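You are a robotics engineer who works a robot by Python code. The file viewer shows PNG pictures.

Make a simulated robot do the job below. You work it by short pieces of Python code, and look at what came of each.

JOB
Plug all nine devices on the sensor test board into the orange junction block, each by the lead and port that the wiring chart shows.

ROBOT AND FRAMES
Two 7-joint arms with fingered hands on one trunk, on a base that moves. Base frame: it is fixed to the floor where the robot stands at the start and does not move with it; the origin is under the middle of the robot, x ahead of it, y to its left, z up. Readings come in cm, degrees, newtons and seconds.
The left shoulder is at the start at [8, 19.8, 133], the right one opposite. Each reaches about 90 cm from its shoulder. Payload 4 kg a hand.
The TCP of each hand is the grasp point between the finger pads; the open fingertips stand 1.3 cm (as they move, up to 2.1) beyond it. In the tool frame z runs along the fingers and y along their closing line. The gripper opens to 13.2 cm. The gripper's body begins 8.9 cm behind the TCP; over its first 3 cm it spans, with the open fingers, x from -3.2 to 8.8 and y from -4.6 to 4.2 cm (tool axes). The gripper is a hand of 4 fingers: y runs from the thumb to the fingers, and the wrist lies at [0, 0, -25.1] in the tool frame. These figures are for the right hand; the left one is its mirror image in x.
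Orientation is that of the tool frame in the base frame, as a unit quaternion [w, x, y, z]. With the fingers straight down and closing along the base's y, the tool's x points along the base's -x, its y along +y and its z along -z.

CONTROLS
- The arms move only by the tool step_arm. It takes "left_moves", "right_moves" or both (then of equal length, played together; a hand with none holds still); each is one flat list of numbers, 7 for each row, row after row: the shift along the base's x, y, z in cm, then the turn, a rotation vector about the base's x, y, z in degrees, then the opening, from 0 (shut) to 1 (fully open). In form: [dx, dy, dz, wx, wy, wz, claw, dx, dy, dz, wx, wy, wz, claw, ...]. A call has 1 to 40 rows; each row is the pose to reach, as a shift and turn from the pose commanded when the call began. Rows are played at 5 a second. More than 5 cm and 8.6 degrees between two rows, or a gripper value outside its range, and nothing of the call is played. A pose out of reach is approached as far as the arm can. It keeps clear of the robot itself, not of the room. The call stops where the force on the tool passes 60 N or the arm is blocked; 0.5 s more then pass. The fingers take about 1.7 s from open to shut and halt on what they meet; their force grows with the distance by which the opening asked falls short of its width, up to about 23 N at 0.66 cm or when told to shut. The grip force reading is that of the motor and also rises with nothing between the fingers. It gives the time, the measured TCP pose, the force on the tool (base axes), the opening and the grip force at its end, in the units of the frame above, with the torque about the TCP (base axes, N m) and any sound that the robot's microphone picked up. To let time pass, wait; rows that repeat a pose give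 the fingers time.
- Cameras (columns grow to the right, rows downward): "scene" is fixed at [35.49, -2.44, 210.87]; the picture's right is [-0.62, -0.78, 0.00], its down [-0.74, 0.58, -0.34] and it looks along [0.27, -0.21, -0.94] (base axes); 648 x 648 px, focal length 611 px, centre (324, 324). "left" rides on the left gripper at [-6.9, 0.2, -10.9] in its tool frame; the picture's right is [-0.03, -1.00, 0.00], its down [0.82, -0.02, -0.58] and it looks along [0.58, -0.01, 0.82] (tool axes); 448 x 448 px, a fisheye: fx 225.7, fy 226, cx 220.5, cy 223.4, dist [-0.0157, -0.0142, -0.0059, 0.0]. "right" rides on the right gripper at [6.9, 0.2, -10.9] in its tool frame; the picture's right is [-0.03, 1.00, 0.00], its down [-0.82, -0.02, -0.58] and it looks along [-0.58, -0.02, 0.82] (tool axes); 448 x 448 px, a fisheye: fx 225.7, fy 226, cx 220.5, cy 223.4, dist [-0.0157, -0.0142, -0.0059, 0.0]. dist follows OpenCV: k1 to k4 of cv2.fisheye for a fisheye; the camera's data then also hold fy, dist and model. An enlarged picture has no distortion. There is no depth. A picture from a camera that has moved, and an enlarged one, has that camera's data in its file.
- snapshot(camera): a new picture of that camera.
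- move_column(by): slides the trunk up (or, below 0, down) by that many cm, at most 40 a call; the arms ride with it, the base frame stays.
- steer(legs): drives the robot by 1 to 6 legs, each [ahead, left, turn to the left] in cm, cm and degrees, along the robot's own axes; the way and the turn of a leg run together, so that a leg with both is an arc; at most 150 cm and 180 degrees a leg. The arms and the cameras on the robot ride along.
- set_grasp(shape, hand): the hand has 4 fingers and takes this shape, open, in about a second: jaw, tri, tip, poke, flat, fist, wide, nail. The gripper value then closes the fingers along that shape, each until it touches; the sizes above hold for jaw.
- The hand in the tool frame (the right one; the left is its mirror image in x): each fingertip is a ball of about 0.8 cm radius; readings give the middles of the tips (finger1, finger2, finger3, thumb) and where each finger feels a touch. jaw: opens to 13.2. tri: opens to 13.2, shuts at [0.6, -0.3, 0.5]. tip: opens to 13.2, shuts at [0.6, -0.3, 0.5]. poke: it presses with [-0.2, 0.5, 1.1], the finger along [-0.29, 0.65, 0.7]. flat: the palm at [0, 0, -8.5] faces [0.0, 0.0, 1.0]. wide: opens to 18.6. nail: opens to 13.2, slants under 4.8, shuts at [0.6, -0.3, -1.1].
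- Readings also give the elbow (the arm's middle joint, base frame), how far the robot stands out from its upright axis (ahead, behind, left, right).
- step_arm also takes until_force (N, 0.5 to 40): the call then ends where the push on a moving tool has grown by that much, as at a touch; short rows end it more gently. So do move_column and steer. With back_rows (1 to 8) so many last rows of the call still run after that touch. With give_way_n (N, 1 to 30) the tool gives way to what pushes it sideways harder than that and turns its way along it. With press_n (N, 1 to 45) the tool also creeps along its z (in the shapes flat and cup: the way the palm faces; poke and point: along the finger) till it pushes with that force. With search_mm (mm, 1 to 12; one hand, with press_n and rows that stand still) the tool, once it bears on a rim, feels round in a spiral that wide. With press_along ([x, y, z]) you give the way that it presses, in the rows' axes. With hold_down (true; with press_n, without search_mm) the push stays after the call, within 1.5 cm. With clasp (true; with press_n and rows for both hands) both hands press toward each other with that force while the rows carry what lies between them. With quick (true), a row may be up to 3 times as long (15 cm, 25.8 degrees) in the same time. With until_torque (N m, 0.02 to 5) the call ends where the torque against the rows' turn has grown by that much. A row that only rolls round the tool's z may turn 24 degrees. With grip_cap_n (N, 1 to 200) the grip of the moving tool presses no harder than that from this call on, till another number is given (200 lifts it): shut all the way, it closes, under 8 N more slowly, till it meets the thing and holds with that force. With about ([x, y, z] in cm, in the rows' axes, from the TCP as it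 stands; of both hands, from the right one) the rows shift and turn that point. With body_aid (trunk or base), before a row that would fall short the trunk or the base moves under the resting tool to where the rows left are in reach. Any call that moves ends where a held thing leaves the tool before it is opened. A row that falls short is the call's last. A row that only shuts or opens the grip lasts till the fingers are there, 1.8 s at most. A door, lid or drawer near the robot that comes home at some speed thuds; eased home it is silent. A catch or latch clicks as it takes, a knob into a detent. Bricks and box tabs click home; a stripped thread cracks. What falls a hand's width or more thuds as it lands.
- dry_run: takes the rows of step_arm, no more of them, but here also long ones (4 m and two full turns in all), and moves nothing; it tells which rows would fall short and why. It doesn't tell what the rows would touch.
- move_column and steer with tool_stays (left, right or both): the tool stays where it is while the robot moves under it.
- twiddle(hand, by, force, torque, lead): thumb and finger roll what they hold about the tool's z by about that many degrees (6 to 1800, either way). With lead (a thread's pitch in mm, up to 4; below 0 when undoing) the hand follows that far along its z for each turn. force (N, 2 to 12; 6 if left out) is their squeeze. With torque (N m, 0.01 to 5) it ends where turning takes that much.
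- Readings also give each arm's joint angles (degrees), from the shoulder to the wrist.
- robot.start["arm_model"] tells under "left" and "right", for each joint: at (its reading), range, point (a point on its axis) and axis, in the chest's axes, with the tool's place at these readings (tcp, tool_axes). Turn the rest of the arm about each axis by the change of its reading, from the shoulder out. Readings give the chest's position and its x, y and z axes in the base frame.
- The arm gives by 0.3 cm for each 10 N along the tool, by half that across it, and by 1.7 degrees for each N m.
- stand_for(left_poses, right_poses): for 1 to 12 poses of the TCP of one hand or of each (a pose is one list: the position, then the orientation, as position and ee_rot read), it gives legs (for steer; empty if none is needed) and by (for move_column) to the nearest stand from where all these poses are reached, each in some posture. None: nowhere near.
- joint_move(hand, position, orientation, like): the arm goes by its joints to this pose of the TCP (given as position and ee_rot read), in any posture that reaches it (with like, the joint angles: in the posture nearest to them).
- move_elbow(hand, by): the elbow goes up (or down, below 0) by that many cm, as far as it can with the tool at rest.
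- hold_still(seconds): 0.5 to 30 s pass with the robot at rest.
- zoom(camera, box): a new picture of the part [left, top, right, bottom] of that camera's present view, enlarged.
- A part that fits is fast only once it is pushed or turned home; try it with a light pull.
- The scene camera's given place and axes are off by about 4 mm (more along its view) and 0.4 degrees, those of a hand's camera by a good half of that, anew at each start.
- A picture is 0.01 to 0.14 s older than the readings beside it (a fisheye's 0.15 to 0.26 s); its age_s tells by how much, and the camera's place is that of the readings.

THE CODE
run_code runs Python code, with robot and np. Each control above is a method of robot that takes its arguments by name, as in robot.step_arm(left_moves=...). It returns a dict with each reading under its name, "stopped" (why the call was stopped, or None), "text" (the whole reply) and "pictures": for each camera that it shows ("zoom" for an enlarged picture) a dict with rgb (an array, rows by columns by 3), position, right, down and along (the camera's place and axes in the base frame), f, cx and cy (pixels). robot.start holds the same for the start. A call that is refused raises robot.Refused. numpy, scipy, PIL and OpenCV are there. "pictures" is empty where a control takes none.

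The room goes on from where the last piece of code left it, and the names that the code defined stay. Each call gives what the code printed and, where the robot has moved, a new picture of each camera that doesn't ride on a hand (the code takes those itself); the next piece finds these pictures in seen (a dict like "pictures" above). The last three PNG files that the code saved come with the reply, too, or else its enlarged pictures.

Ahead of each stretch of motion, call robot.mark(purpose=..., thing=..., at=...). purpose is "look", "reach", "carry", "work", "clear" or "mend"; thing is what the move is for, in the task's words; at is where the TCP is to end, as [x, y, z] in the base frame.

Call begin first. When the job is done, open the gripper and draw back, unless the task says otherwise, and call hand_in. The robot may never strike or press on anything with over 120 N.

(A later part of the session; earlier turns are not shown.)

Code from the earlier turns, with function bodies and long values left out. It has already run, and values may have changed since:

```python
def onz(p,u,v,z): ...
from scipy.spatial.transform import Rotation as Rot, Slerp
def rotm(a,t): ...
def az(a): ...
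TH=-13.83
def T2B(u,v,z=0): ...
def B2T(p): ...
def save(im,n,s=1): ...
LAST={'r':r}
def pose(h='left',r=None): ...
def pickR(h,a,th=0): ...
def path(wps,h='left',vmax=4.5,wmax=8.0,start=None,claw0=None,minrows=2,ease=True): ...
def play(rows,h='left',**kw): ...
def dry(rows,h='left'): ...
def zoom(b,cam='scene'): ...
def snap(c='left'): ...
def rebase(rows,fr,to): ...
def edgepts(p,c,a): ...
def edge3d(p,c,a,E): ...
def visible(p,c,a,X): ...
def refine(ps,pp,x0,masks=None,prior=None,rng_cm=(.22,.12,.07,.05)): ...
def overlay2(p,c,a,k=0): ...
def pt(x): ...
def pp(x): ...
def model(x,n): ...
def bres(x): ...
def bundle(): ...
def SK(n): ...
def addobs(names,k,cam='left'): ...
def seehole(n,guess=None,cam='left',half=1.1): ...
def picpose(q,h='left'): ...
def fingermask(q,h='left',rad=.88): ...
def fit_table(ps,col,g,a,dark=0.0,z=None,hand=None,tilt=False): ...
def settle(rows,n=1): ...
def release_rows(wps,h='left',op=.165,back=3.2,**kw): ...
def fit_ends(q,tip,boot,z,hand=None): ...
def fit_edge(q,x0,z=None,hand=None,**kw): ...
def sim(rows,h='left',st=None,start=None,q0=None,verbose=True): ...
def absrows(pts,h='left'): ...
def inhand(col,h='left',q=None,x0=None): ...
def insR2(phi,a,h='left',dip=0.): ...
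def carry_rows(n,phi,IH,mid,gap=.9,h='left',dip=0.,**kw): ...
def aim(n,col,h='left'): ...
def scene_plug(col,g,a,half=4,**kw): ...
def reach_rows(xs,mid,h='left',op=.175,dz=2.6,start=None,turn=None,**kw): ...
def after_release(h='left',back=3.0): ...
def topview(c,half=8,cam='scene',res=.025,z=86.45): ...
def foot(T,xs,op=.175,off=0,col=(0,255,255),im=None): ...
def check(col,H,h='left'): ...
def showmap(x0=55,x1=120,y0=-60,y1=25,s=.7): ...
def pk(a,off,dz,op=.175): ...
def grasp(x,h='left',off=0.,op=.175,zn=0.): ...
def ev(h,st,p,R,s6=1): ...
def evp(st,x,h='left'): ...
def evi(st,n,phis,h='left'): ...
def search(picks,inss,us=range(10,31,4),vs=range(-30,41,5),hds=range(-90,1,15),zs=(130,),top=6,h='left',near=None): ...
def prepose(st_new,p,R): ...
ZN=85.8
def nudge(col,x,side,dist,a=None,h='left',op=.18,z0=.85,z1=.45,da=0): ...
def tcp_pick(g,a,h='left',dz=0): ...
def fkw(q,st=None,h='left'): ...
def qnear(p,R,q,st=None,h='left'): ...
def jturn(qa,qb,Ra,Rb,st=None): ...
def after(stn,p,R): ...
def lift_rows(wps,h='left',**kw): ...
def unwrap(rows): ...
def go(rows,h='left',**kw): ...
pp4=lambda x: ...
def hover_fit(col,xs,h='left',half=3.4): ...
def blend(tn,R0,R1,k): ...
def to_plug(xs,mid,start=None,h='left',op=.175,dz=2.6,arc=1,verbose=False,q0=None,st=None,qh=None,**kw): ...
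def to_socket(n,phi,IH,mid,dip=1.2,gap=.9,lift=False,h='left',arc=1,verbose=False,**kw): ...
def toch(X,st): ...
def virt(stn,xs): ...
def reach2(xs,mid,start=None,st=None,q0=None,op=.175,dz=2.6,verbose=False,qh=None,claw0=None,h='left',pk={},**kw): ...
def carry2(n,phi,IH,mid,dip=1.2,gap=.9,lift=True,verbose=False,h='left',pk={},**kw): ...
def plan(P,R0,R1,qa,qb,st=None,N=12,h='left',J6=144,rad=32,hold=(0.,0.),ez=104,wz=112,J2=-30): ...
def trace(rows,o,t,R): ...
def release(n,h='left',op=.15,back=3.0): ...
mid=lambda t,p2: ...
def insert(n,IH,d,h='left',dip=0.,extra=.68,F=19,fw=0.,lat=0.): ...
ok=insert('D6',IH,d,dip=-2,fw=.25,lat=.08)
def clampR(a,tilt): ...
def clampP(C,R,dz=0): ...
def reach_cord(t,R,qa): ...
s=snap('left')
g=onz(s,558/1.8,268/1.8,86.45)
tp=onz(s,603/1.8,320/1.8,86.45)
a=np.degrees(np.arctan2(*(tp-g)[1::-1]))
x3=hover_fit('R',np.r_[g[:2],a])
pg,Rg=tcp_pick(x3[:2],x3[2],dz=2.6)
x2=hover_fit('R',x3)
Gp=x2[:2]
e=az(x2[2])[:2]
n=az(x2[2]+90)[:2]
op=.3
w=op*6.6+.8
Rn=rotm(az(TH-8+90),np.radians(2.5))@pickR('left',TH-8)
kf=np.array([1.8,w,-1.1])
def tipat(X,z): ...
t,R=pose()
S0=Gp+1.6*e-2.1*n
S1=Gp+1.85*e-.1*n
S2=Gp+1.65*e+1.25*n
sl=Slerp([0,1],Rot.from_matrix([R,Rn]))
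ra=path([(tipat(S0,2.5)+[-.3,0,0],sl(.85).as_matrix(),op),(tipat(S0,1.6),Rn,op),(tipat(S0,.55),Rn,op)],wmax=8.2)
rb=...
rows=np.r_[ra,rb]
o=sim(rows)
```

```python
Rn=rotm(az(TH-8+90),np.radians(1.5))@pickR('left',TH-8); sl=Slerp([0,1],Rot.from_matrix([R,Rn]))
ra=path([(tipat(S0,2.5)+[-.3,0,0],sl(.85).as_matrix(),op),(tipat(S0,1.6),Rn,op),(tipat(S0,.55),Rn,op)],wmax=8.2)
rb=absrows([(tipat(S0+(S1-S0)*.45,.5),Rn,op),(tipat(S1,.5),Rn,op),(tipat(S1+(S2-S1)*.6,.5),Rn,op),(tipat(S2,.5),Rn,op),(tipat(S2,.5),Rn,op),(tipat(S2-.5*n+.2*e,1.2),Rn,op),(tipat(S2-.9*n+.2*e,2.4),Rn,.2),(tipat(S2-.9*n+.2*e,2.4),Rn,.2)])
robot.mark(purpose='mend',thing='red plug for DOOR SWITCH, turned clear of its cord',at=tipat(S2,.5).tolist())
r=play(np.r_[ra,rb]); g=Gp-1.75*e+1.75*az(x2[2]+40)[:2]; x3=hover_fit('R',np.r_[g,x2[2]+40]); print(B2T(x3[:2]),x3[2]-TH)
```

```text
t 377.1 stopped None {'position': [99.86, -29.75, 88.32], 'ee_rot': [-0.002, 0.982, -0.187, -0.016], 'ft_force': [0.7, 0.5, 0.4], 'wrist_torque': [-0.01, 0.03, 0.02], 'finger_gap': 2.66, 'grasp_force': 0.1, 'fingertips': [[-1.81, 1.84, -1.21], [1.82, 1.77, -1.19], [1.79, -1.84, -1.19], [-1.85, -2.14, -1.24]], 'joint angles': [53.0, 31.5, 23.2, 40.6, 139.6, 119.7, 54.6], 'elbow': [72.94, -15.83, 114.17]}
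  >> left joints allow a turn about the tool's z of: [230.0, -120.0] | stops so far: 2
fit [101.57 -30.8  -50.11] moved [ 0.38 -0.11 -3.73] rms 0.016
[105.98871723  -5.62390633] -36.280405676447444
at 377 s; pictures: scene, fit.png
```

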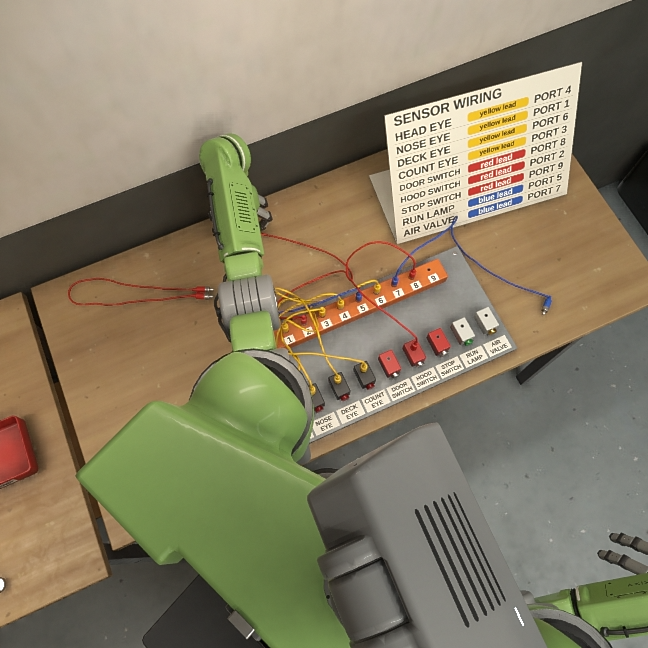

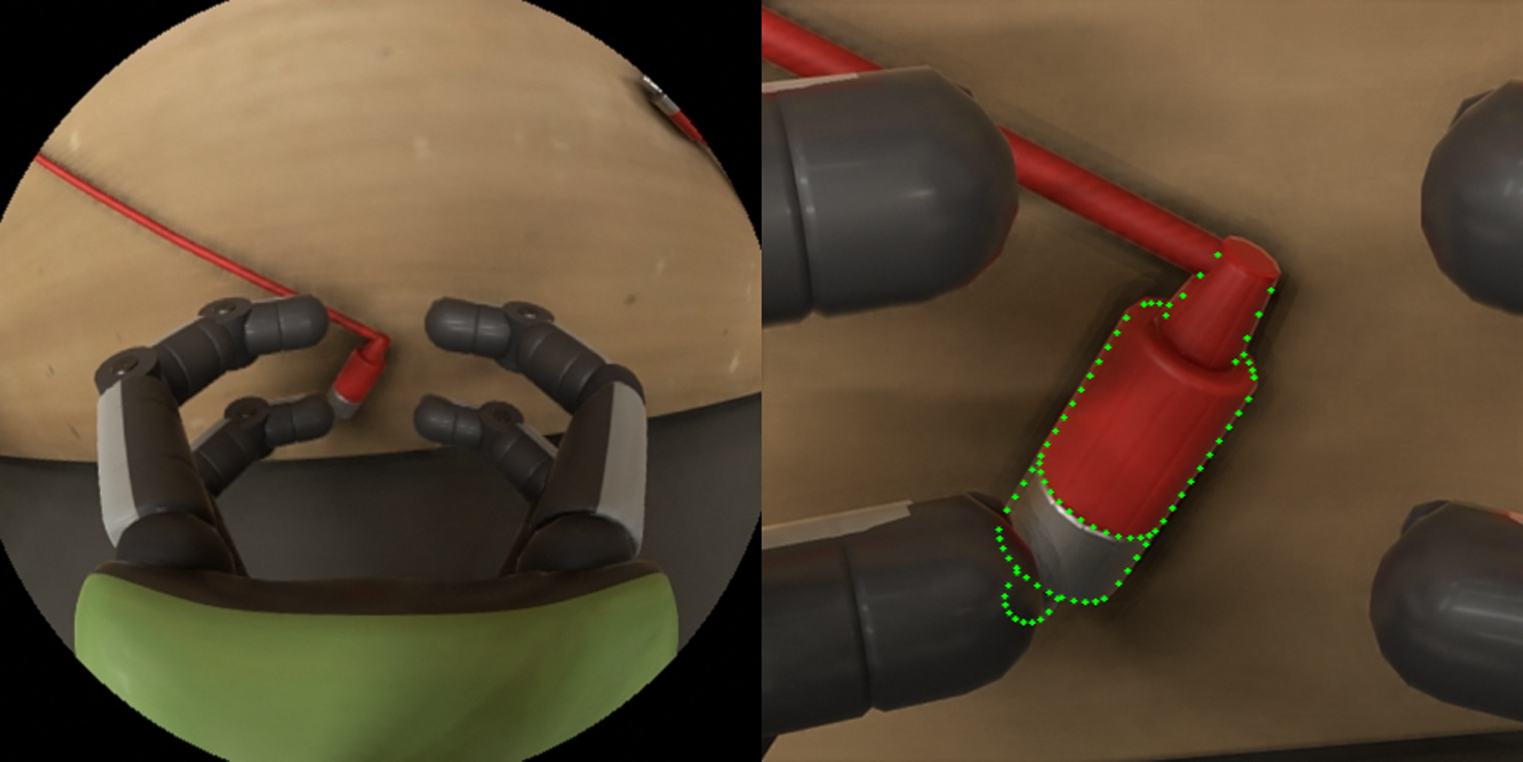

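```python
PITCH=1.0
t,R=pose(); p0,R0=tcp_pick(x3[:2],x3[2]); sl=Slerp([0,1],Rot.from_matrix([R,R0]))
robot.mark(purpose='reach',thing='red lead for DOOR SWITCH',at=p0.tolist())
rows=path([(p0+[0,0,2.1],sl(.85).as_matrix(),.175),(p0+[0,0,1.0],R0,.175)],wmax=8.2); r=play(settle(rows))
x4=hover_fit('R',x3)
```

```text
t 378.7 stopped None {'position': [100.32, -29.15, 86.8], 'ee_rot': [-0.004, 0.906, -0.424, -0.008], 'ft_force': [-0.3, -0.5, 0.5], 'wrist_torque': [-0.02, 0.01, 0.06], 'finger_gap': 2.4, 'grasp_force': 0.0, 'fingertips': [[-1.79, 1.95, -1.16], [1.86, 2.06, -0.97], [1.82, -2.0, -1.11], [-1.81, -1.9, -1.05]], 'joint angles': [53.4, 30.6, 23.8, 38.5, 141.5, 114.9, 28.5], 'elbow': [72.73, -15.42, 114.01]}
  >> left joints allow a turn about the tool's z of: [210.0, -140.0] | stops so far: 2
fit [101.51 -30.94 -49.84] moved [-0.07 -0.14  0.27] rms 0.016
at 379 s; pictures: scene, fit.png
```

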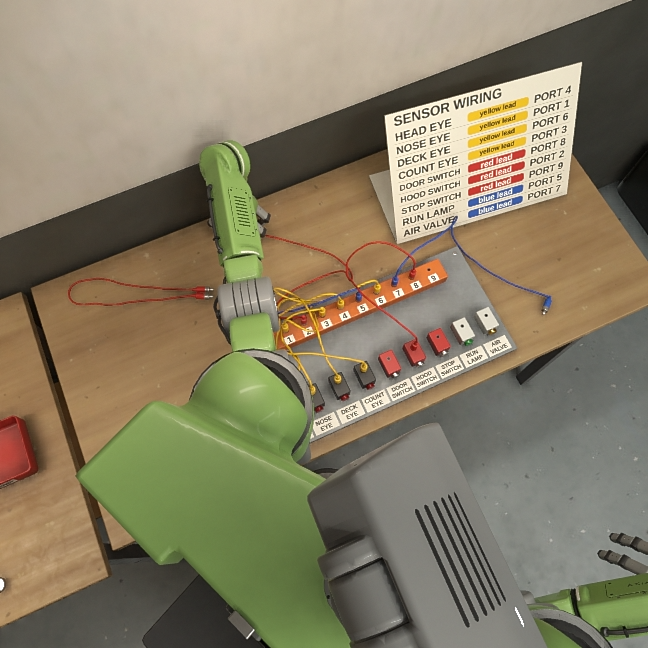

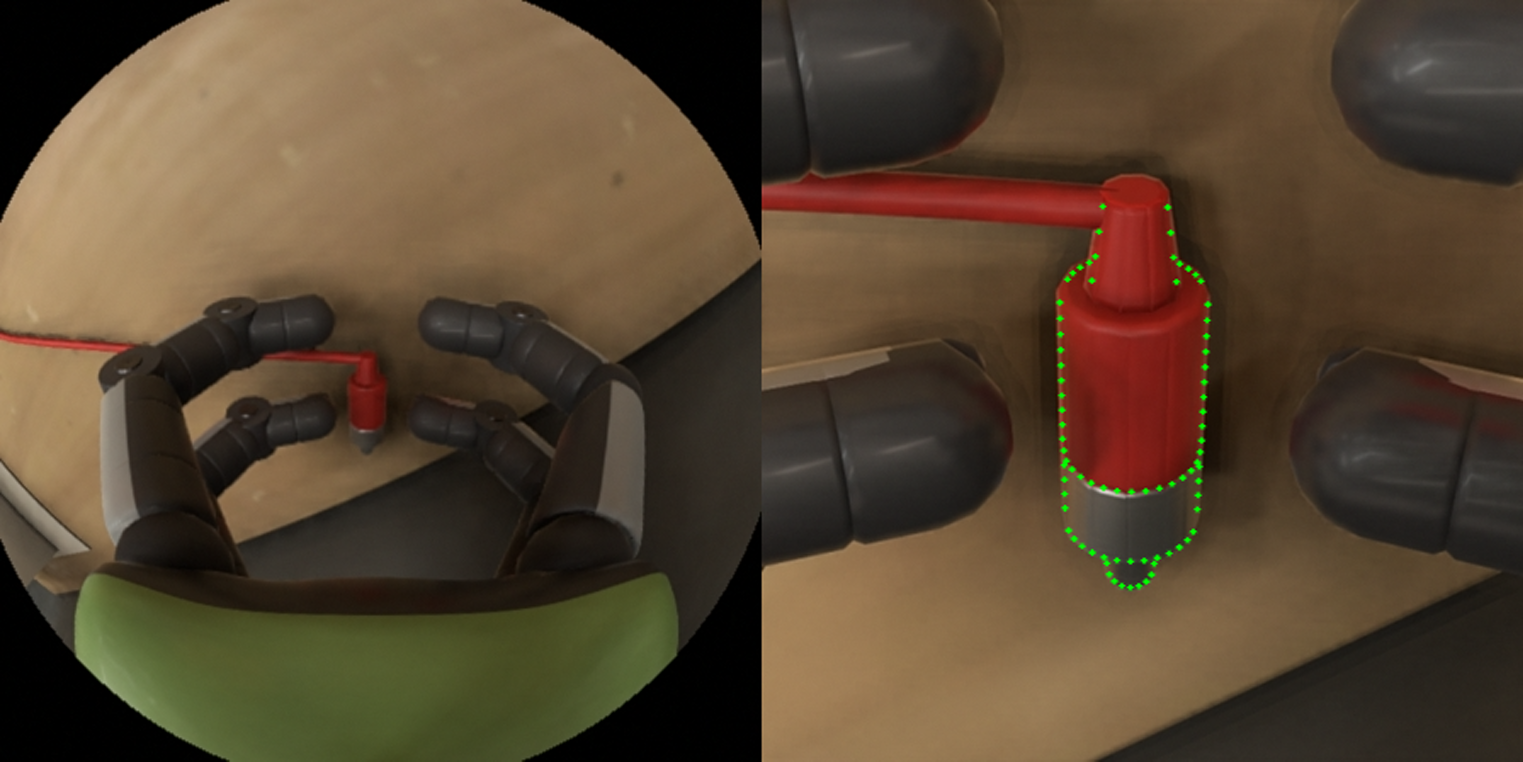

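```python
r=grasp(x4); IH=inhand('R'); print(IH['x'].round(2),IH['zg'],IH['rms']); save(np.hstack([snap('left')['rgb'],IH['im']]),'fit',1.5)
mid=lambda t,p2:[t+[-2.5,-.5,7.5],T2B(95,-11,103),T2B(84,-16,107),T2B(73,-19.5,107),T2B(66,-20.8,104.5),p2+[.2,0,4]]
rows,p2=carry2('D5',-1,IH,mid,dip=0,verbose=True); dry(unwrap(rows))
```

```text
t 379.5 stopped None {'position': [99.95, -29.33, 85.74], 'ee_rot': [-0.004, 0.906, -0.423, -0.008], 'ft_force': [1.1, 0.3, -0.3], 'wrist_torque': [0.02, -0.02, 0.01], 'finger_gap': 2.4, 'grasp_force': 0.2, 'fingertips': [[-1.79, 1.95, -1.16], [1.86, 2.06, -0.97], [1.82, -2.0, -1.11], [-1.81, -1.9, -1.05]], 'joint angles': [53.1, 31.3, 22.0, 38.1, 142.7, 112.7, 30.0], 'elbow': [72.98, -15.6, 113.93]}
  >> left joints allow a turn about the tool's z of: [210.0, -140.0] | stops so far: 2
t 382.1 stopped stopped in row 3 (left hand): the held thing left the tool; the commanded pose is now the measured one {'position': [100.17, -29.41, 85.67], 'ee_rot': [-0.004, 0.906, -0.423, -0.007], 'ft_force': [0.1, 0.0, 1.8], 'mean force': [-0.1, 0.11, 1.27], 'wrist_torque': [-0.02, -0.01, 0.02], 'finger_gap': 0.32, 'grasp_force': 4.9, 'fingertips': [[-1.8, 0.4, -1.11], [1.72, 1.29, -1.26], [1.85, -1.26, -1.14], [-1.84, -0.84, -1.04]], 'touch': [None, [1.81, 0.78, -1.02], [1.72, -0.74, -0.95], None], 'joint angles': [53.0, 31.7, 21.6, 37.9, 143.0, 112.2, 30.4], 'elbow': [72.59, -15.54, 113.65]}
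  >> left joints allow a turn about the tool's z of: [210.0, -140.0] | stops so far: 2 | stopped in row 3 (left hand): the held thing left the tool; the commanded pose is now the measured one
[ 2.27  0.02 -2.46  0.24  0.31] 0.3935613658466568 0.009952603220034306
sim n 26 wrist radius min 30.9 dist 42.1 60.4 margin 18.5 step 10.2 J2min -38.0 J6 112.0 145.0 end [-47. -31.  62.  42.  39. 145. -39.]
[104.3  -4.6] 86.3 low [106.  -6.] 86.0 wrist [105.  -5.] 111.0 r 55.0 [ 52.  33.  21.  37. 143. 112.  31.]
[104.3  -4.6] 87.1 low [106.  -6.] 87.0 wrist [105.  -5.] 112.0 r 55.0 [ 52.  32.  22.  39. 142. 114.  30.]
[104.3  -4.6] 88.3 low [106.  -6.] 88.0 wrist [105.  -5.] 113.0 r 55.0 [ 52.  31.  25.  38. 140. 117.  28.]
[103.4  -5. ] 90.3 low [105.  -6.] 90.0 wrist [103.  -6.] 115.0 r 55.0 [ 51.  28.  29.  42. 135. 123.  25.]
[101.8  -5.8] 93.6 low [103.  -7.] 94.0 wrist [101.  -9.] 118.0 r 53.0 [ 47.  20.  39.  45. 125. 131.  18.]
[100.6  -6.6] 95.7 low [102.  -8.] 96.0 wrist [ 98. -12.] 120.0 r 51.0 [ 43.  14.  47.  46. 117. 133.  14.]
[99.3 -7.7] 97.9 low [100.  -9.] 98.0 wrist [ 94. -14.] 121.0 r 49.0 [ 38.   9.  52.  49. 109. 135.   9.]
[98.  -8.8] 99.9 low [ 99. -10.] 100.0 wrist [ 91. -17.] 122.0 r 47.0 [ 34.   4.  59.  49. 103. 135.   6.]
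[ 96.5 -10. ] 101.7 low [ 97. -12.] 101.0 wrist [ 87. -20.] 123.0 r 46.0 [ 29.   0.  62.  51.  95. 136.   2.]
[ 94.8 -11.1] 103.2 low [ 96. -13.] 103.0 wrist [ 84. -22.] 123.0 r 45.0 [ 24.  -5.  66.  52.  90. 135.  -0.]
[ 92.8 -12.2] 104.4 low [ 87. -17.] 104.0 wrist [ 80. -24.] 122.0 r 43.0 [ 18.  -9.  69.  54.  83. 135.  -4.]
[ 90.5 -13.3] 105.5 low [ 85. -18.] 104.0 wrist [ 76. -25.] 122.0 r 42.0 [ 13. -13.  69.  57.  76. 136.  -8.]
[ 88.  -14.4] 106.4 low [ 82. -18.] 104.0 wrist [ 72. -27.] 121.0 r 41.0 [  7. -17.  72.  57.  71. 136. -11.]
[ 85.5 -15.4] 106.8 low [ 79. -18.] 104.0 wrist [ 68. -27.] 119.0 r 39.0 [  1. -21.  72.  59.  65. 137. -15.]
[ 82.9 -16.4] 107.0 low [ 76. -18.] 104.0 wrist [ 63. -28.] 118.0 r 38.0 [ -5. -23.  70.  62.  59. 138. -19.]
[ 80.4 -17.3] 107.0 low [ 74. -18.] 103.0 wrist [ 60. -28.] 116.0 r 37.0 [-10. -26.  70.  62.  54. 139. -22.]
[ 77.8 -18.1] 107.0 low [ 71. -18.] 103.0 wrist [ 56. -28.] 114.0 r 36.0 [-16. -29.  71.  61.  50. 139. -25.]
[ 75.1 -18.9] 107.0 low [ 69. -18.] 103.0 wrist [ 52. -27.] 112.0 r 35.0 [-22. -32.  71.  60.  45. 140. -28.]
[ 72.5 -19.6] 106.9 low [ 67. -18.] 103.0 wrist [ 49. -26.] 111.0 r 34.0 [-28. -34.  71.  60.  41. 142. -32.]
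[ 69.8 -20.2] 106.5 low [ 69. -22.] 102.0 wrist [ 45. -25.] 109.0 r 33.0 [-33. -36.  71.  59.  38. 143. -36.]
[ 67.3 -20.6] 105.4 low [ 66. -22.] 101.0 wrist [ 42. -23.] 106.0 r 33.0 [-39. -38.  71.  56.  36. 144. -39.]
[ 65.2 -20.8] 103.6 low [ 64. -22.] 99.0 wrist [ 40. -22.] 104.0 r 32.0 [-44. -38.  70.  53.  34. 145. -43.]
[ 63.8 -20.8] 100.6 low [ 63. -21.] 96.0 wrist [ 39. -20.] 100.0 r 31.0 [-47. -37.  67.  49.  35. 145. -44.]
[ 63.6 -20.9] 97.5 low [ 63. -21.] 93.0 wrist [ 39. -20.] 97.0 r 31.0 [-47. -33.  64.  43.  38. 145. -41.]
[ 63.5 -20.9] 96.2 low [ 63. -21.] 92.0 wrist [ 39. -20.] 96.0 r 31.0 [-47. -31.  62.  42.  39. 145. -39.]
[ 63.5 -20.9] 96.2 low [ 63. -21.] 92.0 wrist [ 39. -20.] 96.0 r 31.0 [-47. -31.  62.  42.  39. 145. -39.]
dry 26 every row is in reach
left fingertips at the last pose, as now bent (base frame): [[55.6, -34.8, 97.9], [55.7, -34.0, 94.3], [55.2, -36.5, 94.4], [55.3, -36.0, 98.0]]
at 382 s; pictures: scene, fit.png
```

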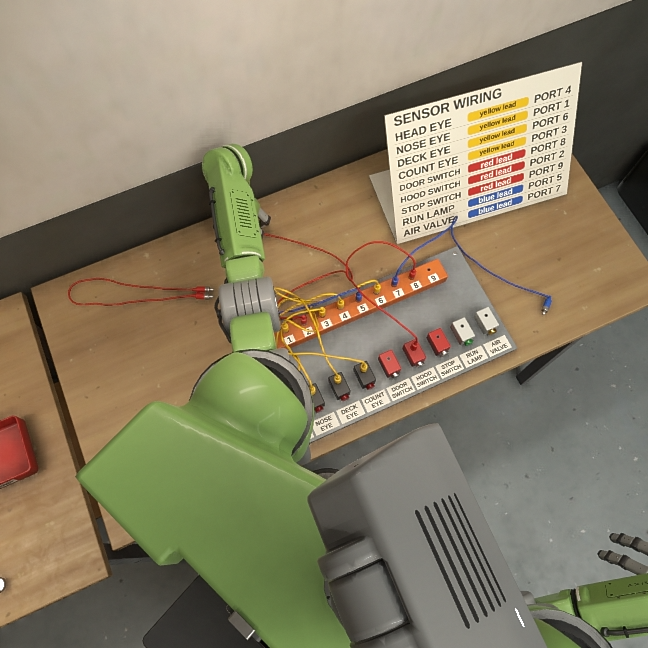

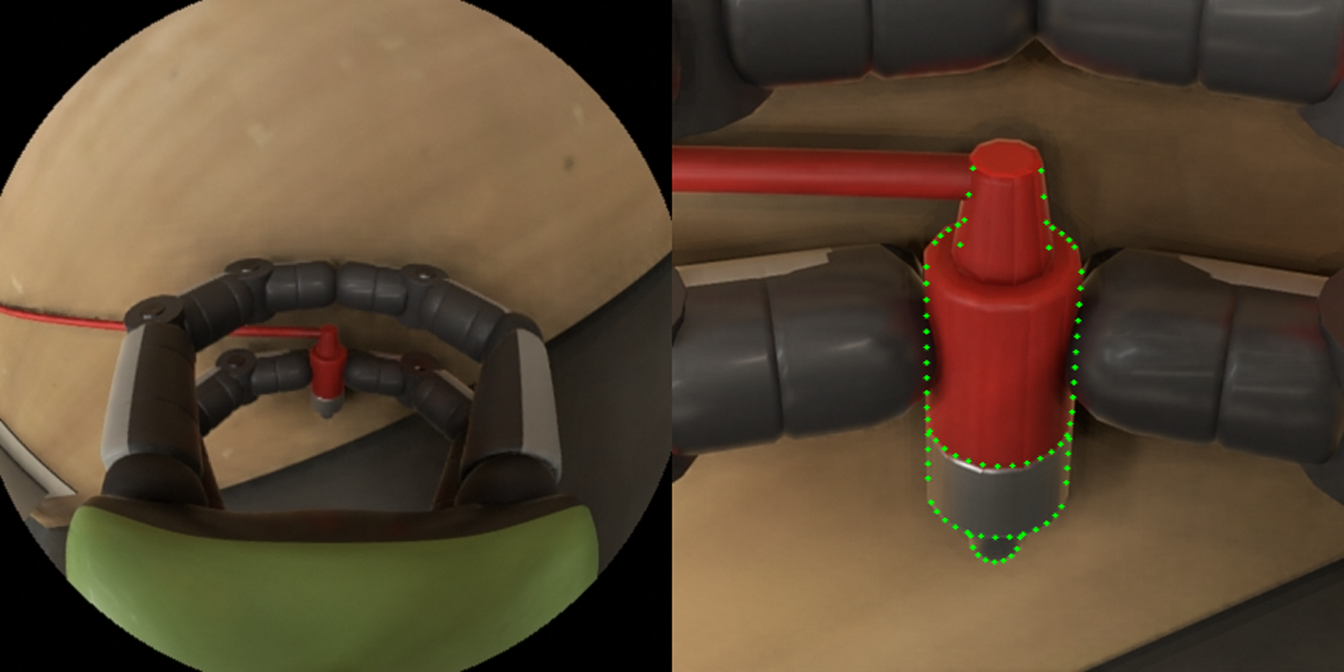

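```python
robot.mark(purpose='carry',thing='red lead to DOOR SWITCH',at=p2.tolist())
r=go(rows)
if not r['stopped']: IH,H,d=aim('D5','R')
else: save(snap('left')['rgb'],'l',1.6)
```

```text
t 388.2 stopped None {'position': [56.64, -35.47, 96.2], 'ee_rot': [0.701, 0.089, 0.702, -0.092], 'ft_force': [-0.1, 0.0, -0.5], 'wrist_torque': [-0.01, -0.02, 0.04], 'finger_gap': 0.33, 'grasp_force': 4.9, 'fingertips': [[-1.8, 0.4, -1.11], [1.8, 1.38, -1.12], [1.85, -1.26, -1.14], [-1.84, -0.84, -1.04]], 'touch': [None, [1.76, 0.73, -1.07], [1.8, -0.61, -1.05], None], 'joint angles': [-47.8, -33.6, 67.6, 37.3, 39.3, 146.0, -37.9], 'elbow': [49.11, -7.05, 109.63]}
  >> left joints allow a turn about the tool's z of: [150.0, -220.0] | stops so far: 2
inhand [ 2.23  0.03 -4.5  -0.35  0.25] zg 0.3 rms 0.006 tilt [-0.078  0.008 -0.997] hole-model [-0.04  0.16  0.04] 0.75 d [ 0.33  0.31 -1.08]
at 388 s; pictures: scene, fit.png
```

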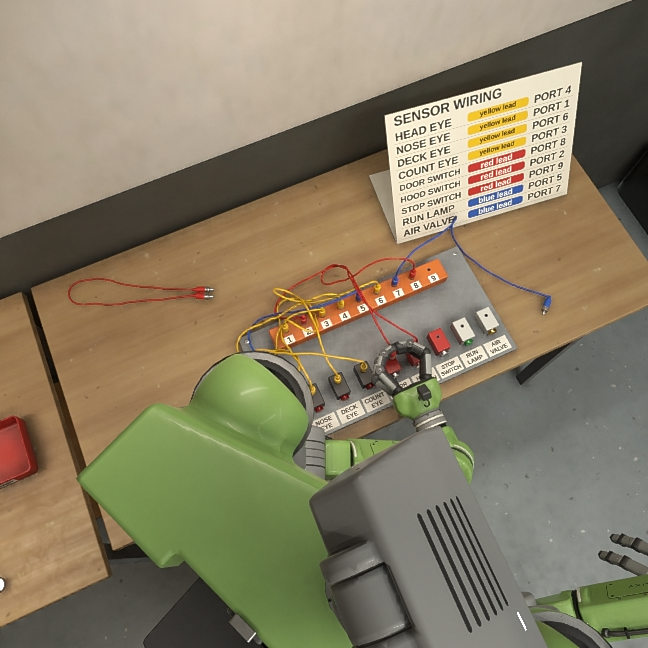

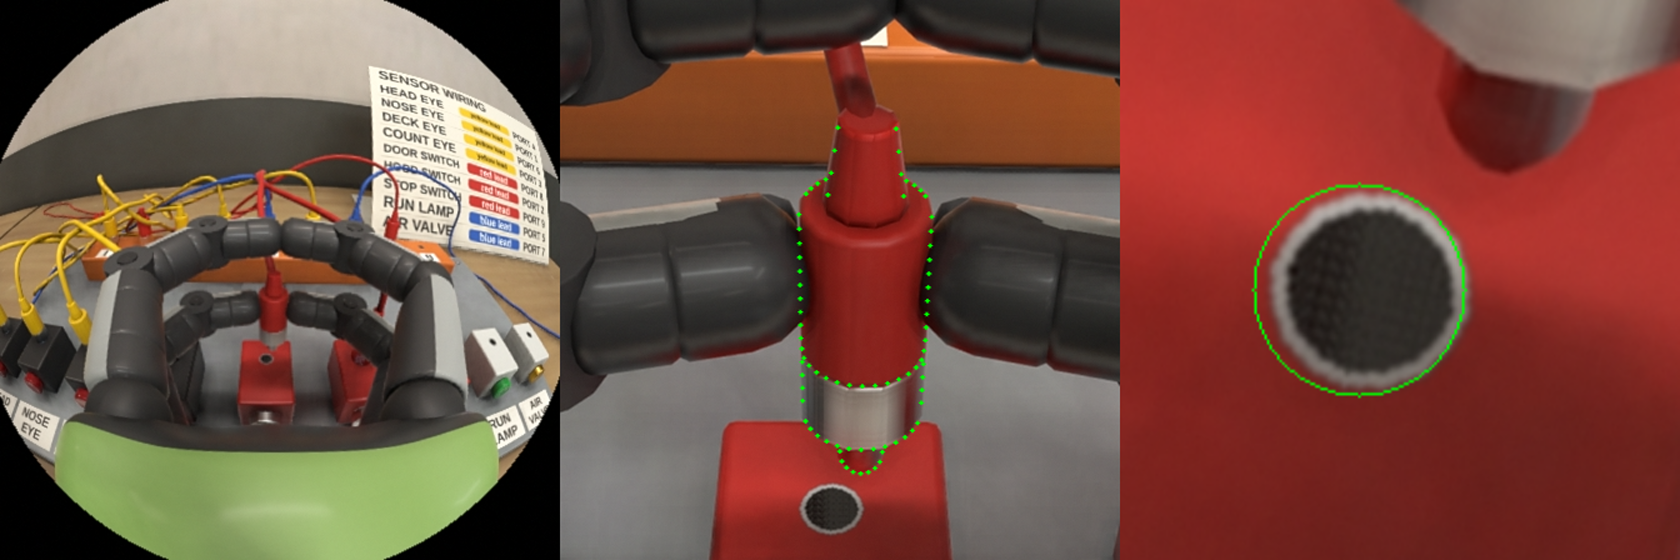

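```python
d[1]-=.03
ok=insert('D5',IH,d,dip=-1,fw=.1,lat=.08); print(ok); I=check('R',H); showmap(50,115,-75,20,.7)
```

```text
t 390.6 stopped stopped in row 9 (left hand): the force on the tool changed by as much as was asked; the commanded pose now lies on the row's line, as far along as the tool got {'position': [56.8, -35.34, 94.57], 'ee_rot': [0.709, 0.093, 0.693, -0.09], 'ft_force': [0.4, -0.2, -2.0], 'wrist_torque': [0.0, -0.06, -0.01], 'finger_gap': 0.28, 'grasp_force': 10.4, 'fingertips': [[-1.8, 0.4, -1.11], [1.73, 1.35, -1.23], [1.84, -1.21, -1.17], [-1.73, -0.69, -1.09]], 'touch': [None, [1.82, 0.7, -1.11], [1.84, -0.65, -1.12], None], 'joint angles': [-47.7, -30.9, 64.0, 35.0, 39.3, 145.9, -35.6], 'elbow': [49.27, -7.47, 108.66]}
  >> left joints allow a turn about the tool's z of: [150.0, -220.0] | stops so far: 2 | stopped in row 9 (left hand): the force on the tool changed by as much as was asked; the commanded pose now lies on the row's line, as far along as the tool got
depth 0.58
shift [0.15 0.14]
t 392.2 stopped None {'position': [56.85, -35.22, 93.95], 'ee_rot': [0.709, 0.09, 0.693, -0.092], 'ft_force': [1.2, -0.6, 12.0], 'wrist_torque': [0.04, 0.14, 0.02], 'finger_gap': 0.18, 'grasp_force': 21.5, 'fingertips': [[-1.81, 0.27, -1.23], [1.79, 1.15, -1.33], [1.8, -1.14, -1.2], [-1.75, -0.69, -1.19]], 'touch': [None, [1.86, 0.69, -1.16], [1.76, -0.75, -1.21], None], 'joint angles': [-47.7, -29.7, 62.1, 34.6, 40.1, 145.2, -33.7], 'elbow': [49.01, -7.66, 108.44]}
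  >> left joints allow a turn about the tool's z of: [150.0, -220.0] | heard: snap | stops so far: 2
depth 1.2
True
after [ 2.51  0.   -3.64 -0.44  0.56] tip-hole [ 0.44 -0.16 -1.57] [-0.039  0.003 -0.999]
Traceback (most recent call last):
  File "code180", line 2, in <module>
    ok=insert('D5',IH,d,dip=-1,fw=.1,lat=.08); print(ok); I=check('R',H); showmap(50,115,-75,20,.7)
                                                                          ~~~~~~~^^^^^^^^^^^^^^^^^^
  File "code62", line 18, in showmap
    M=mosaic(86.4,x0,x1,y0,y1); Image.fromarray(grid(M,5,s)).save('map.png')
  File "code7", line 6, in mosaic
    sc=S0['scene']; D=P-sc['position']; w=D@sc['along']
       ~~^^^^^^^^^
IndexError: only integers, slices (`:`), ellipsis (`...`), numpy.newaxis (`None`) and integer or boolean arrays are valid indices
at 392 s; pictures: scene, fit.png
```

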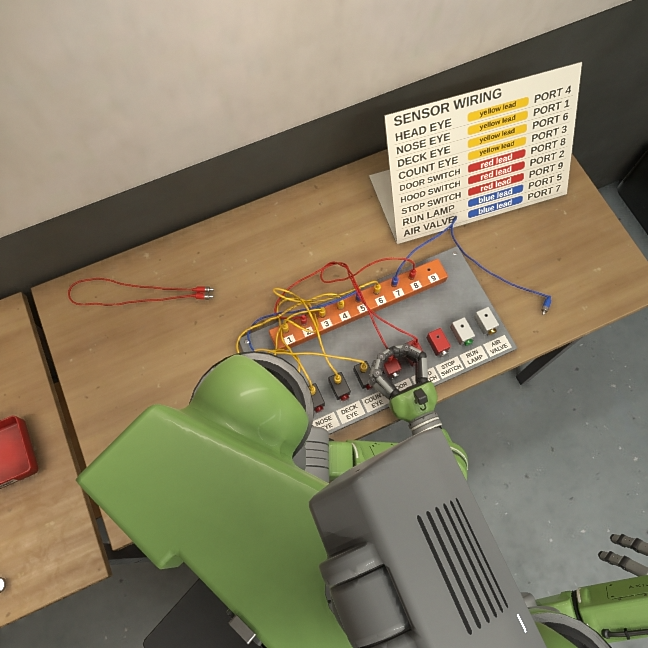

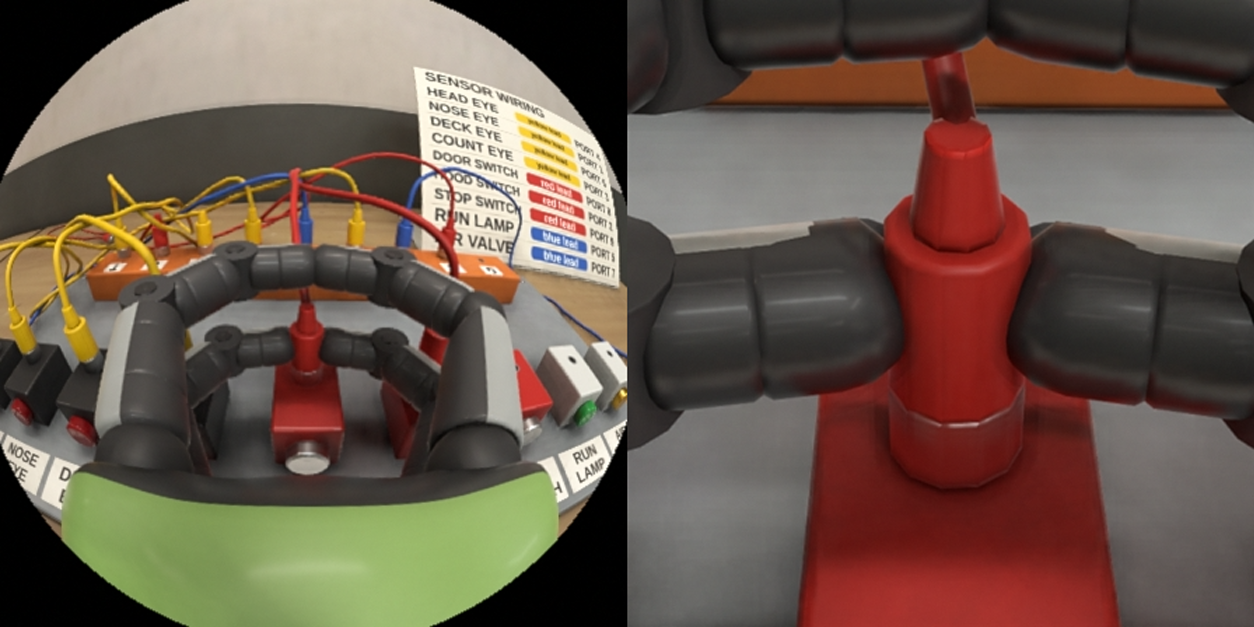

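```python
S0=robot.start['pictures']; showmap(50,115,-75,20,.7)
xa,im1=scene_plug('R',[94.5,-14.6],-130); xb,im2=scene_plug('R',[93.2,-13.4],-133); print(xa,xb,B2T(xa[:2]),B2T(xb[:2])); save(np.hstack([im1,im2]),'fit',1.1)
```

```text
[  94.11206205  -14.04692594 -128.34929857] [  92.92589917  -13.06782329 -131.96924746] [94.74148688  8.85703199] [93.35566518  9.52420709]
at 392 s; pictures: map.png, fit.png
```

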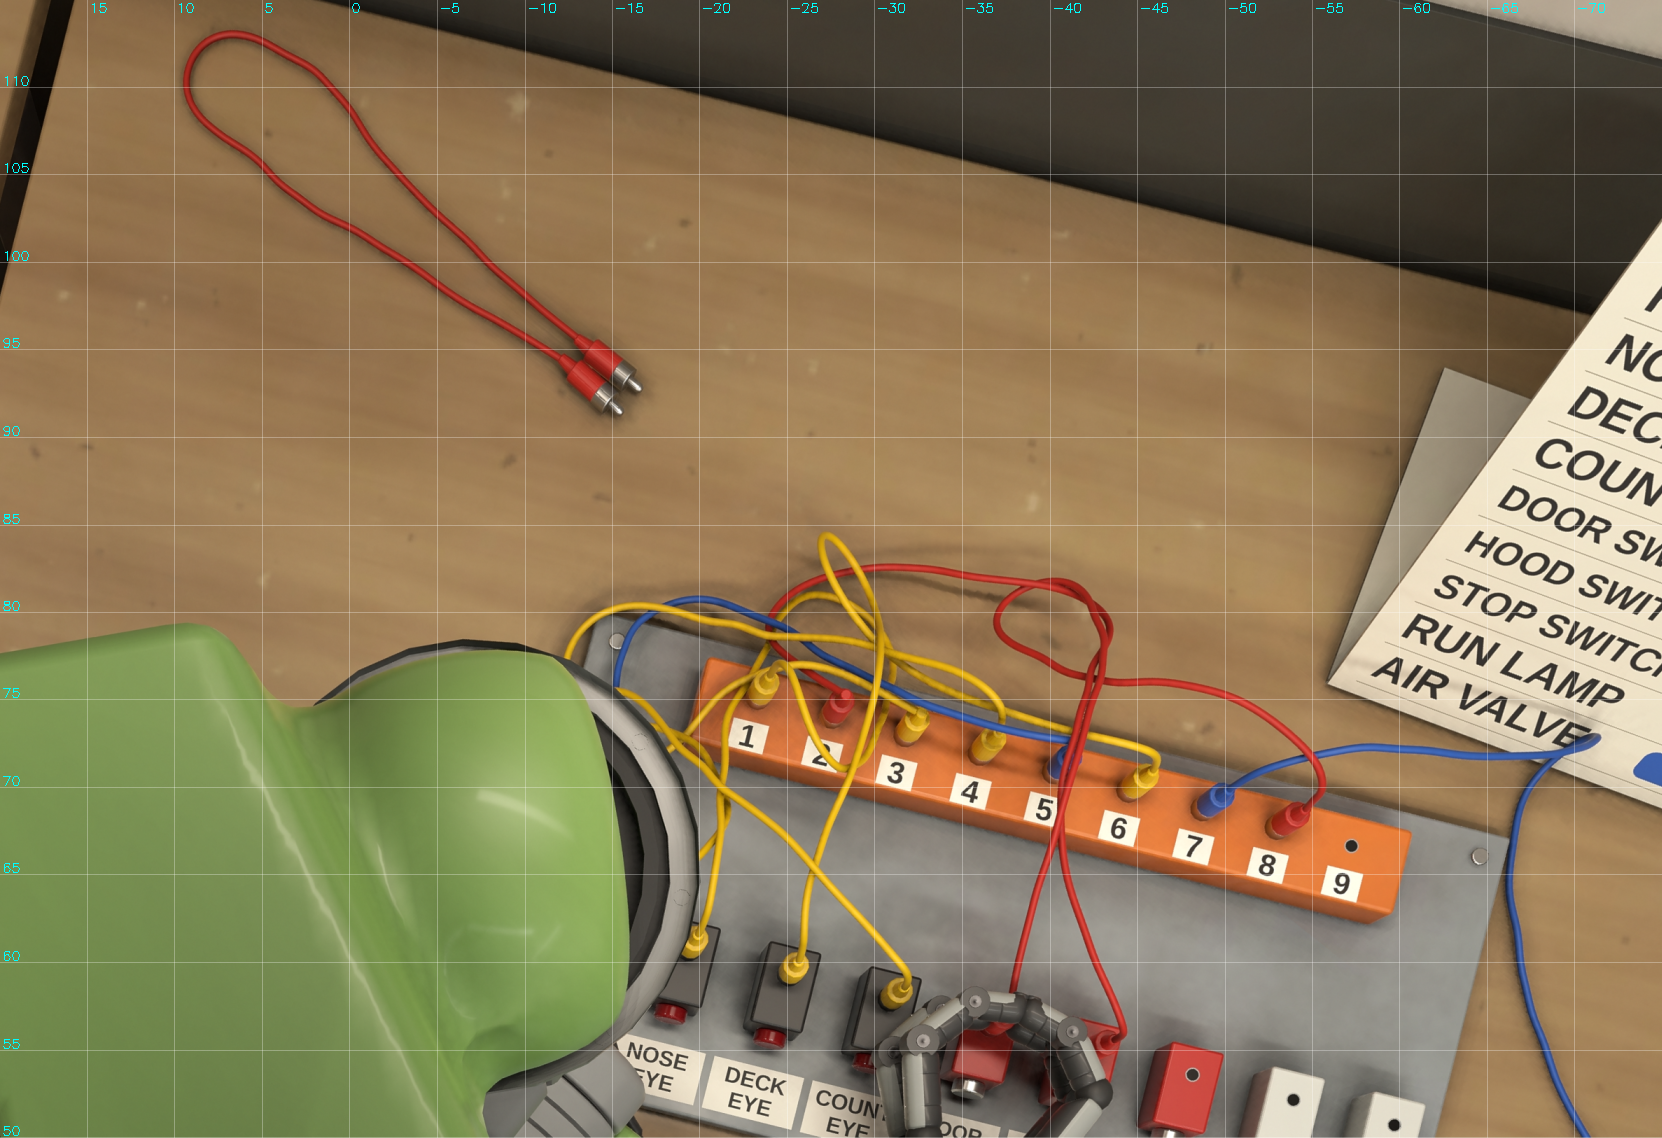

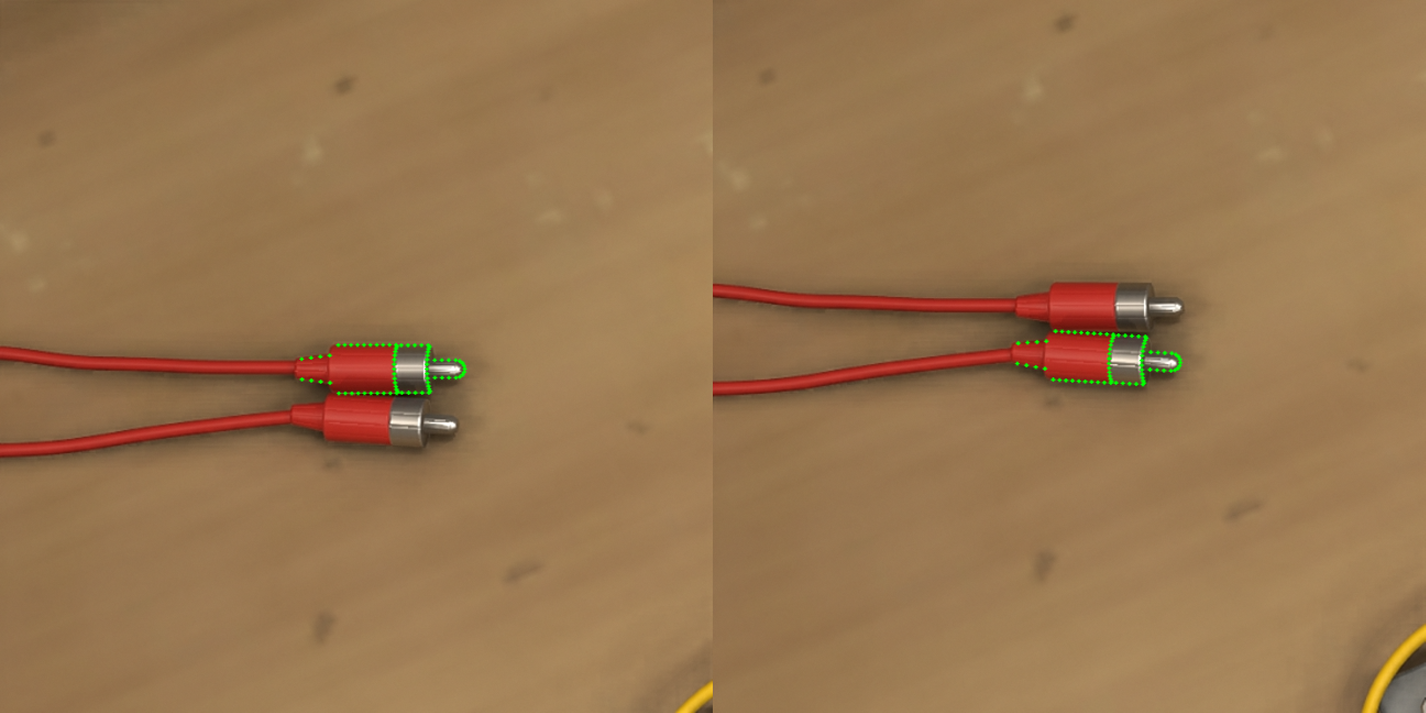

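```python
PITCH=.5
xa=xa+[0,.3,0]; xb=xb+[0,.3,0]; am=(xa[2]+xb[2])/2; ee=az(am)[:2]; ll=-az(am+90)[:2]; print(ll,(xb-xa)[:2]@ll)
xh=np.r_[(xa[:2]+xb[:2])/2-1.75*ee+1.2*ll,am]
s0=after_release()
mid=lambda t,pg:[t+[.2,0,6.5],T2B(66.5,-19.5,106),T2B(78,-15,107.5),T2B(88,-3,104),pg+[-2,-3,8],pg+[-.2,-.3,2.5]]
rows,pg=reach2(xh,mid,start=s0,verbose=True,claw0=.15); dry(unwrap(rebase(rows,s0,pose())))
```

```text
[-0.76425464  0.6449146 ] 1.5379680798570345
sim n 19 wrist radius min 30.3 dist 34.3 50.2 margin 10.7 step 15.9 J2min -42.0 J6 132.0 153.0 end [ 73.  -3.  47.  60. 131. 132. -81.]
[ 60.6 -20.6] 97.1 low [ 60. -21.] 93.0 wrist [ 36. -19.] 96.0 r 31.0 [-53. -33.  73.  29.  34. 153. -41.]
[ 61.1 -20.5] 101.5 low [ 60. -21.] 97.0 wrist [ 36. -18.] 100.0 r 30.0 [-53. -40.  72.  45.  30. 151. -47.]
[ 63.8 -20. ] 104.8 low [ 63. -21.] 100.0 wrist [ 39. -20.] 104.0 r 30.0 [-47. -42.  72.  55.  31. 148. -47.]
[ 67.4 -19.2] 106.2 low [ 66. -20.] 102.0 wrist [ 43. -22.] 107.0 r 31.0 [-39. -42.  72.  61.  35. 145. -48.]
[ 70.7 -18.2] 106.9 low [ 69. -19.] 103.0 wrist [ 46. -23.] 110.0 r 32.0 [-32. -41.  72.  66.  40. 142. -49.]
[ 73.9 -16.9] 107.3 low [ 72. -18.] 103.0 wrist [ 51. -24.] 113.0 r 32.0 [-24. -39.  70.  71.  46. 141. -51.]
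[ 77.2 -15.4] 107.5 low [ 75. -17.] 104.0 wrist [ 55. -24.] 116.0 r 32.0 [-16. -36.  69.  76.  53. 139. -54.]
[ 80.2 -13.5] 107.3 low [ 78. -16.] 104.0 wrist [ 60. -23.] 119.0 r 32.0 [ -7. -35.  70.  79.  61. 138. -56.]
[ 82.9 -10.8] 106.7 low [ 81. -13.] 104.0 wrist [ 65. -21.] 121.0 r 32.0 [  2. -33.  68.  83.  68. 138. -61.]
[85.3 -7.4] 105.6 low [ 83. -10.] 103.0 wrist [ 70. -17.] 122.0 r 32.0 [ 12. -32.  67.  86.  76. 138. -64.]
[87.5 -3.8] 104.3 low [85. -7.] 102.0 wrist [ 74. -14.] 123.0 r 32.0 [ 23. -31.  68.  86.  85. 138. -67.]
[89.5 -0.2] 102.8 low [87. -4.] 101.0 wrist [79. -9.] 124.0 r 33.0 [ 35. -28.  66.  86.  93. 139. -72.]
[91.   3.6] 101.0 low [89. -0.] 100.0 wrist [83. -4.] 123.0 r 34.0 [ 46. -24.  63.  85. 101. 140. -77.]
[92.4  7.2] 98.8 low [92.  6.] 98.0 wrist [86.  2.] 122.0 r 36.0 [ 56. -21.  63.  79. 111. 139. -79.]
[93.4 10.3] 96.1 low [93.  9.] 96.0 wrist [90.  7.] 121.0 r 39.0 [ 65. -16.  62.  71. 120. 138. -81.]
[94.2 12.4] 92.7 low [93. 11.] 93.0 wrist [92. 12.] 118.0 r 42.0 [ 71. -10.  58.  63. 128. 135. -82.]
[94.5 13.2] 89.7 low [94. 12.] 90.0 wrist [94. 13.] 115.0 r 43.0 [ 72.  -5.  52.  60. 131. 132. -81.]
[94.6 13.4] 88.4 low [94. 12.] 88.0 wrist [94. 13.] 113.0 r 44.0 [ 73.  -3.  47.  60. 131. 132. -81.]
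[94.6 13.4] 88.4 low [94. 12.] 88.0 wrist [94. 13.] 113.0 r 44.0 [ 73.  -3.  47.  60. 131. 132. -81.]
dry 19 every row is in reach
left fingertips at the last pose, as now bent (base frame): [[96.0, -7.9, 89.1], [93.0, -10.1, 89.1], [94.8, -11.6, 89.1], [96.8, -8.6, 89.1]]
at 392 s; pictures: scene
```

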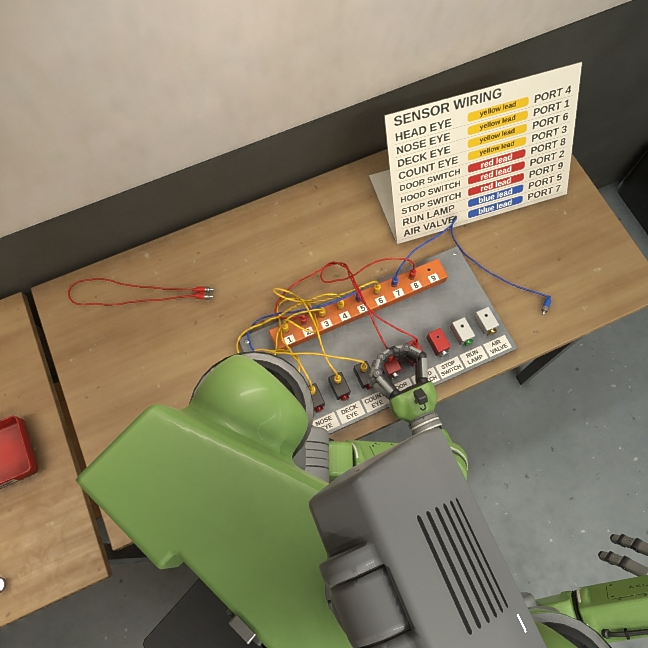

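```python
import inspect
showmap(30,125,-85,40,.4)
save(snap('scene')['rgb'],'sc',1.5)
save(snap('left')['rgb'],'lf',1.5)
print(LAST['r']['text'])
```

```text
t: 392.2
left_position: [56.85, -35.22, 93.95]
left_ee_rot: [0.709, 0.09, 0.693, -0.092]
left_ft_force: [1.2, -0.6, 12.0]
left_wrist_torque: [0.04, 0.14, 0.02]
left_finger_gap: 0.18
left_grasp_force: 21.5
left_shape: nail
left_fingertips: [[-1.81, 0.27, -1.23], [1.79, 1.15, -1.33], [1.8, -1.14, -1.2], [-1.75, -0.69, -1.19]]
left_touch: [-, [1.86, 0.69, -1.16], [1.76, -0.75, -1.21], -]
left_joint angles: [-47.7, -29.7, 62.1, 34.6, 40.1, 145.2, -33.7]
left_elbow: [49.01, -7.66, 108.44]
right_position: [-2.07, -42.11, 98.65]
right_ee_rot: [0.001, 0.643, 0.766, -0.001]
right_ft_force: [-0.3, 0.3, -0.3]
right_wrist_torque: [-0.01, 0.01, -0.02]
right_finger_gap: 13.18
right_grasp_force: 0.0
right_shape: jaw
right_fingertips: [[1.79, 7.35, 0.52], [-1.8, 7.41, 0.4], [-1.77, -7.39, 0.51], [1.82, -7.39, 0.44]]
right_joint angles: [35.2, -35.9, 83.1, 70.2, 108.1, 161.4, -17.0]
right_elbow: [10.35, -15.95, 113.2]
left joints allow a turn about the tool's z of: [150.0, -220.0]
trunk travel left (down, up): [-76.3, 7.7]
robot x, y, heading: [30.51, -0.08, -79.9]
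stands out: [43.3, 27.5, 34.3, 47.5]
chest position: [30.32, -0.44, 135.47]
chest axes: [[0.1736, -0.9848, -0.0004], [0.9848, 0.1736, 0.0009], [-0.0009, -0.0005, 1.0]]
heard: snap
stops so far: 2
at 392 s; pictures: map.png, sc.png, lf.png
```

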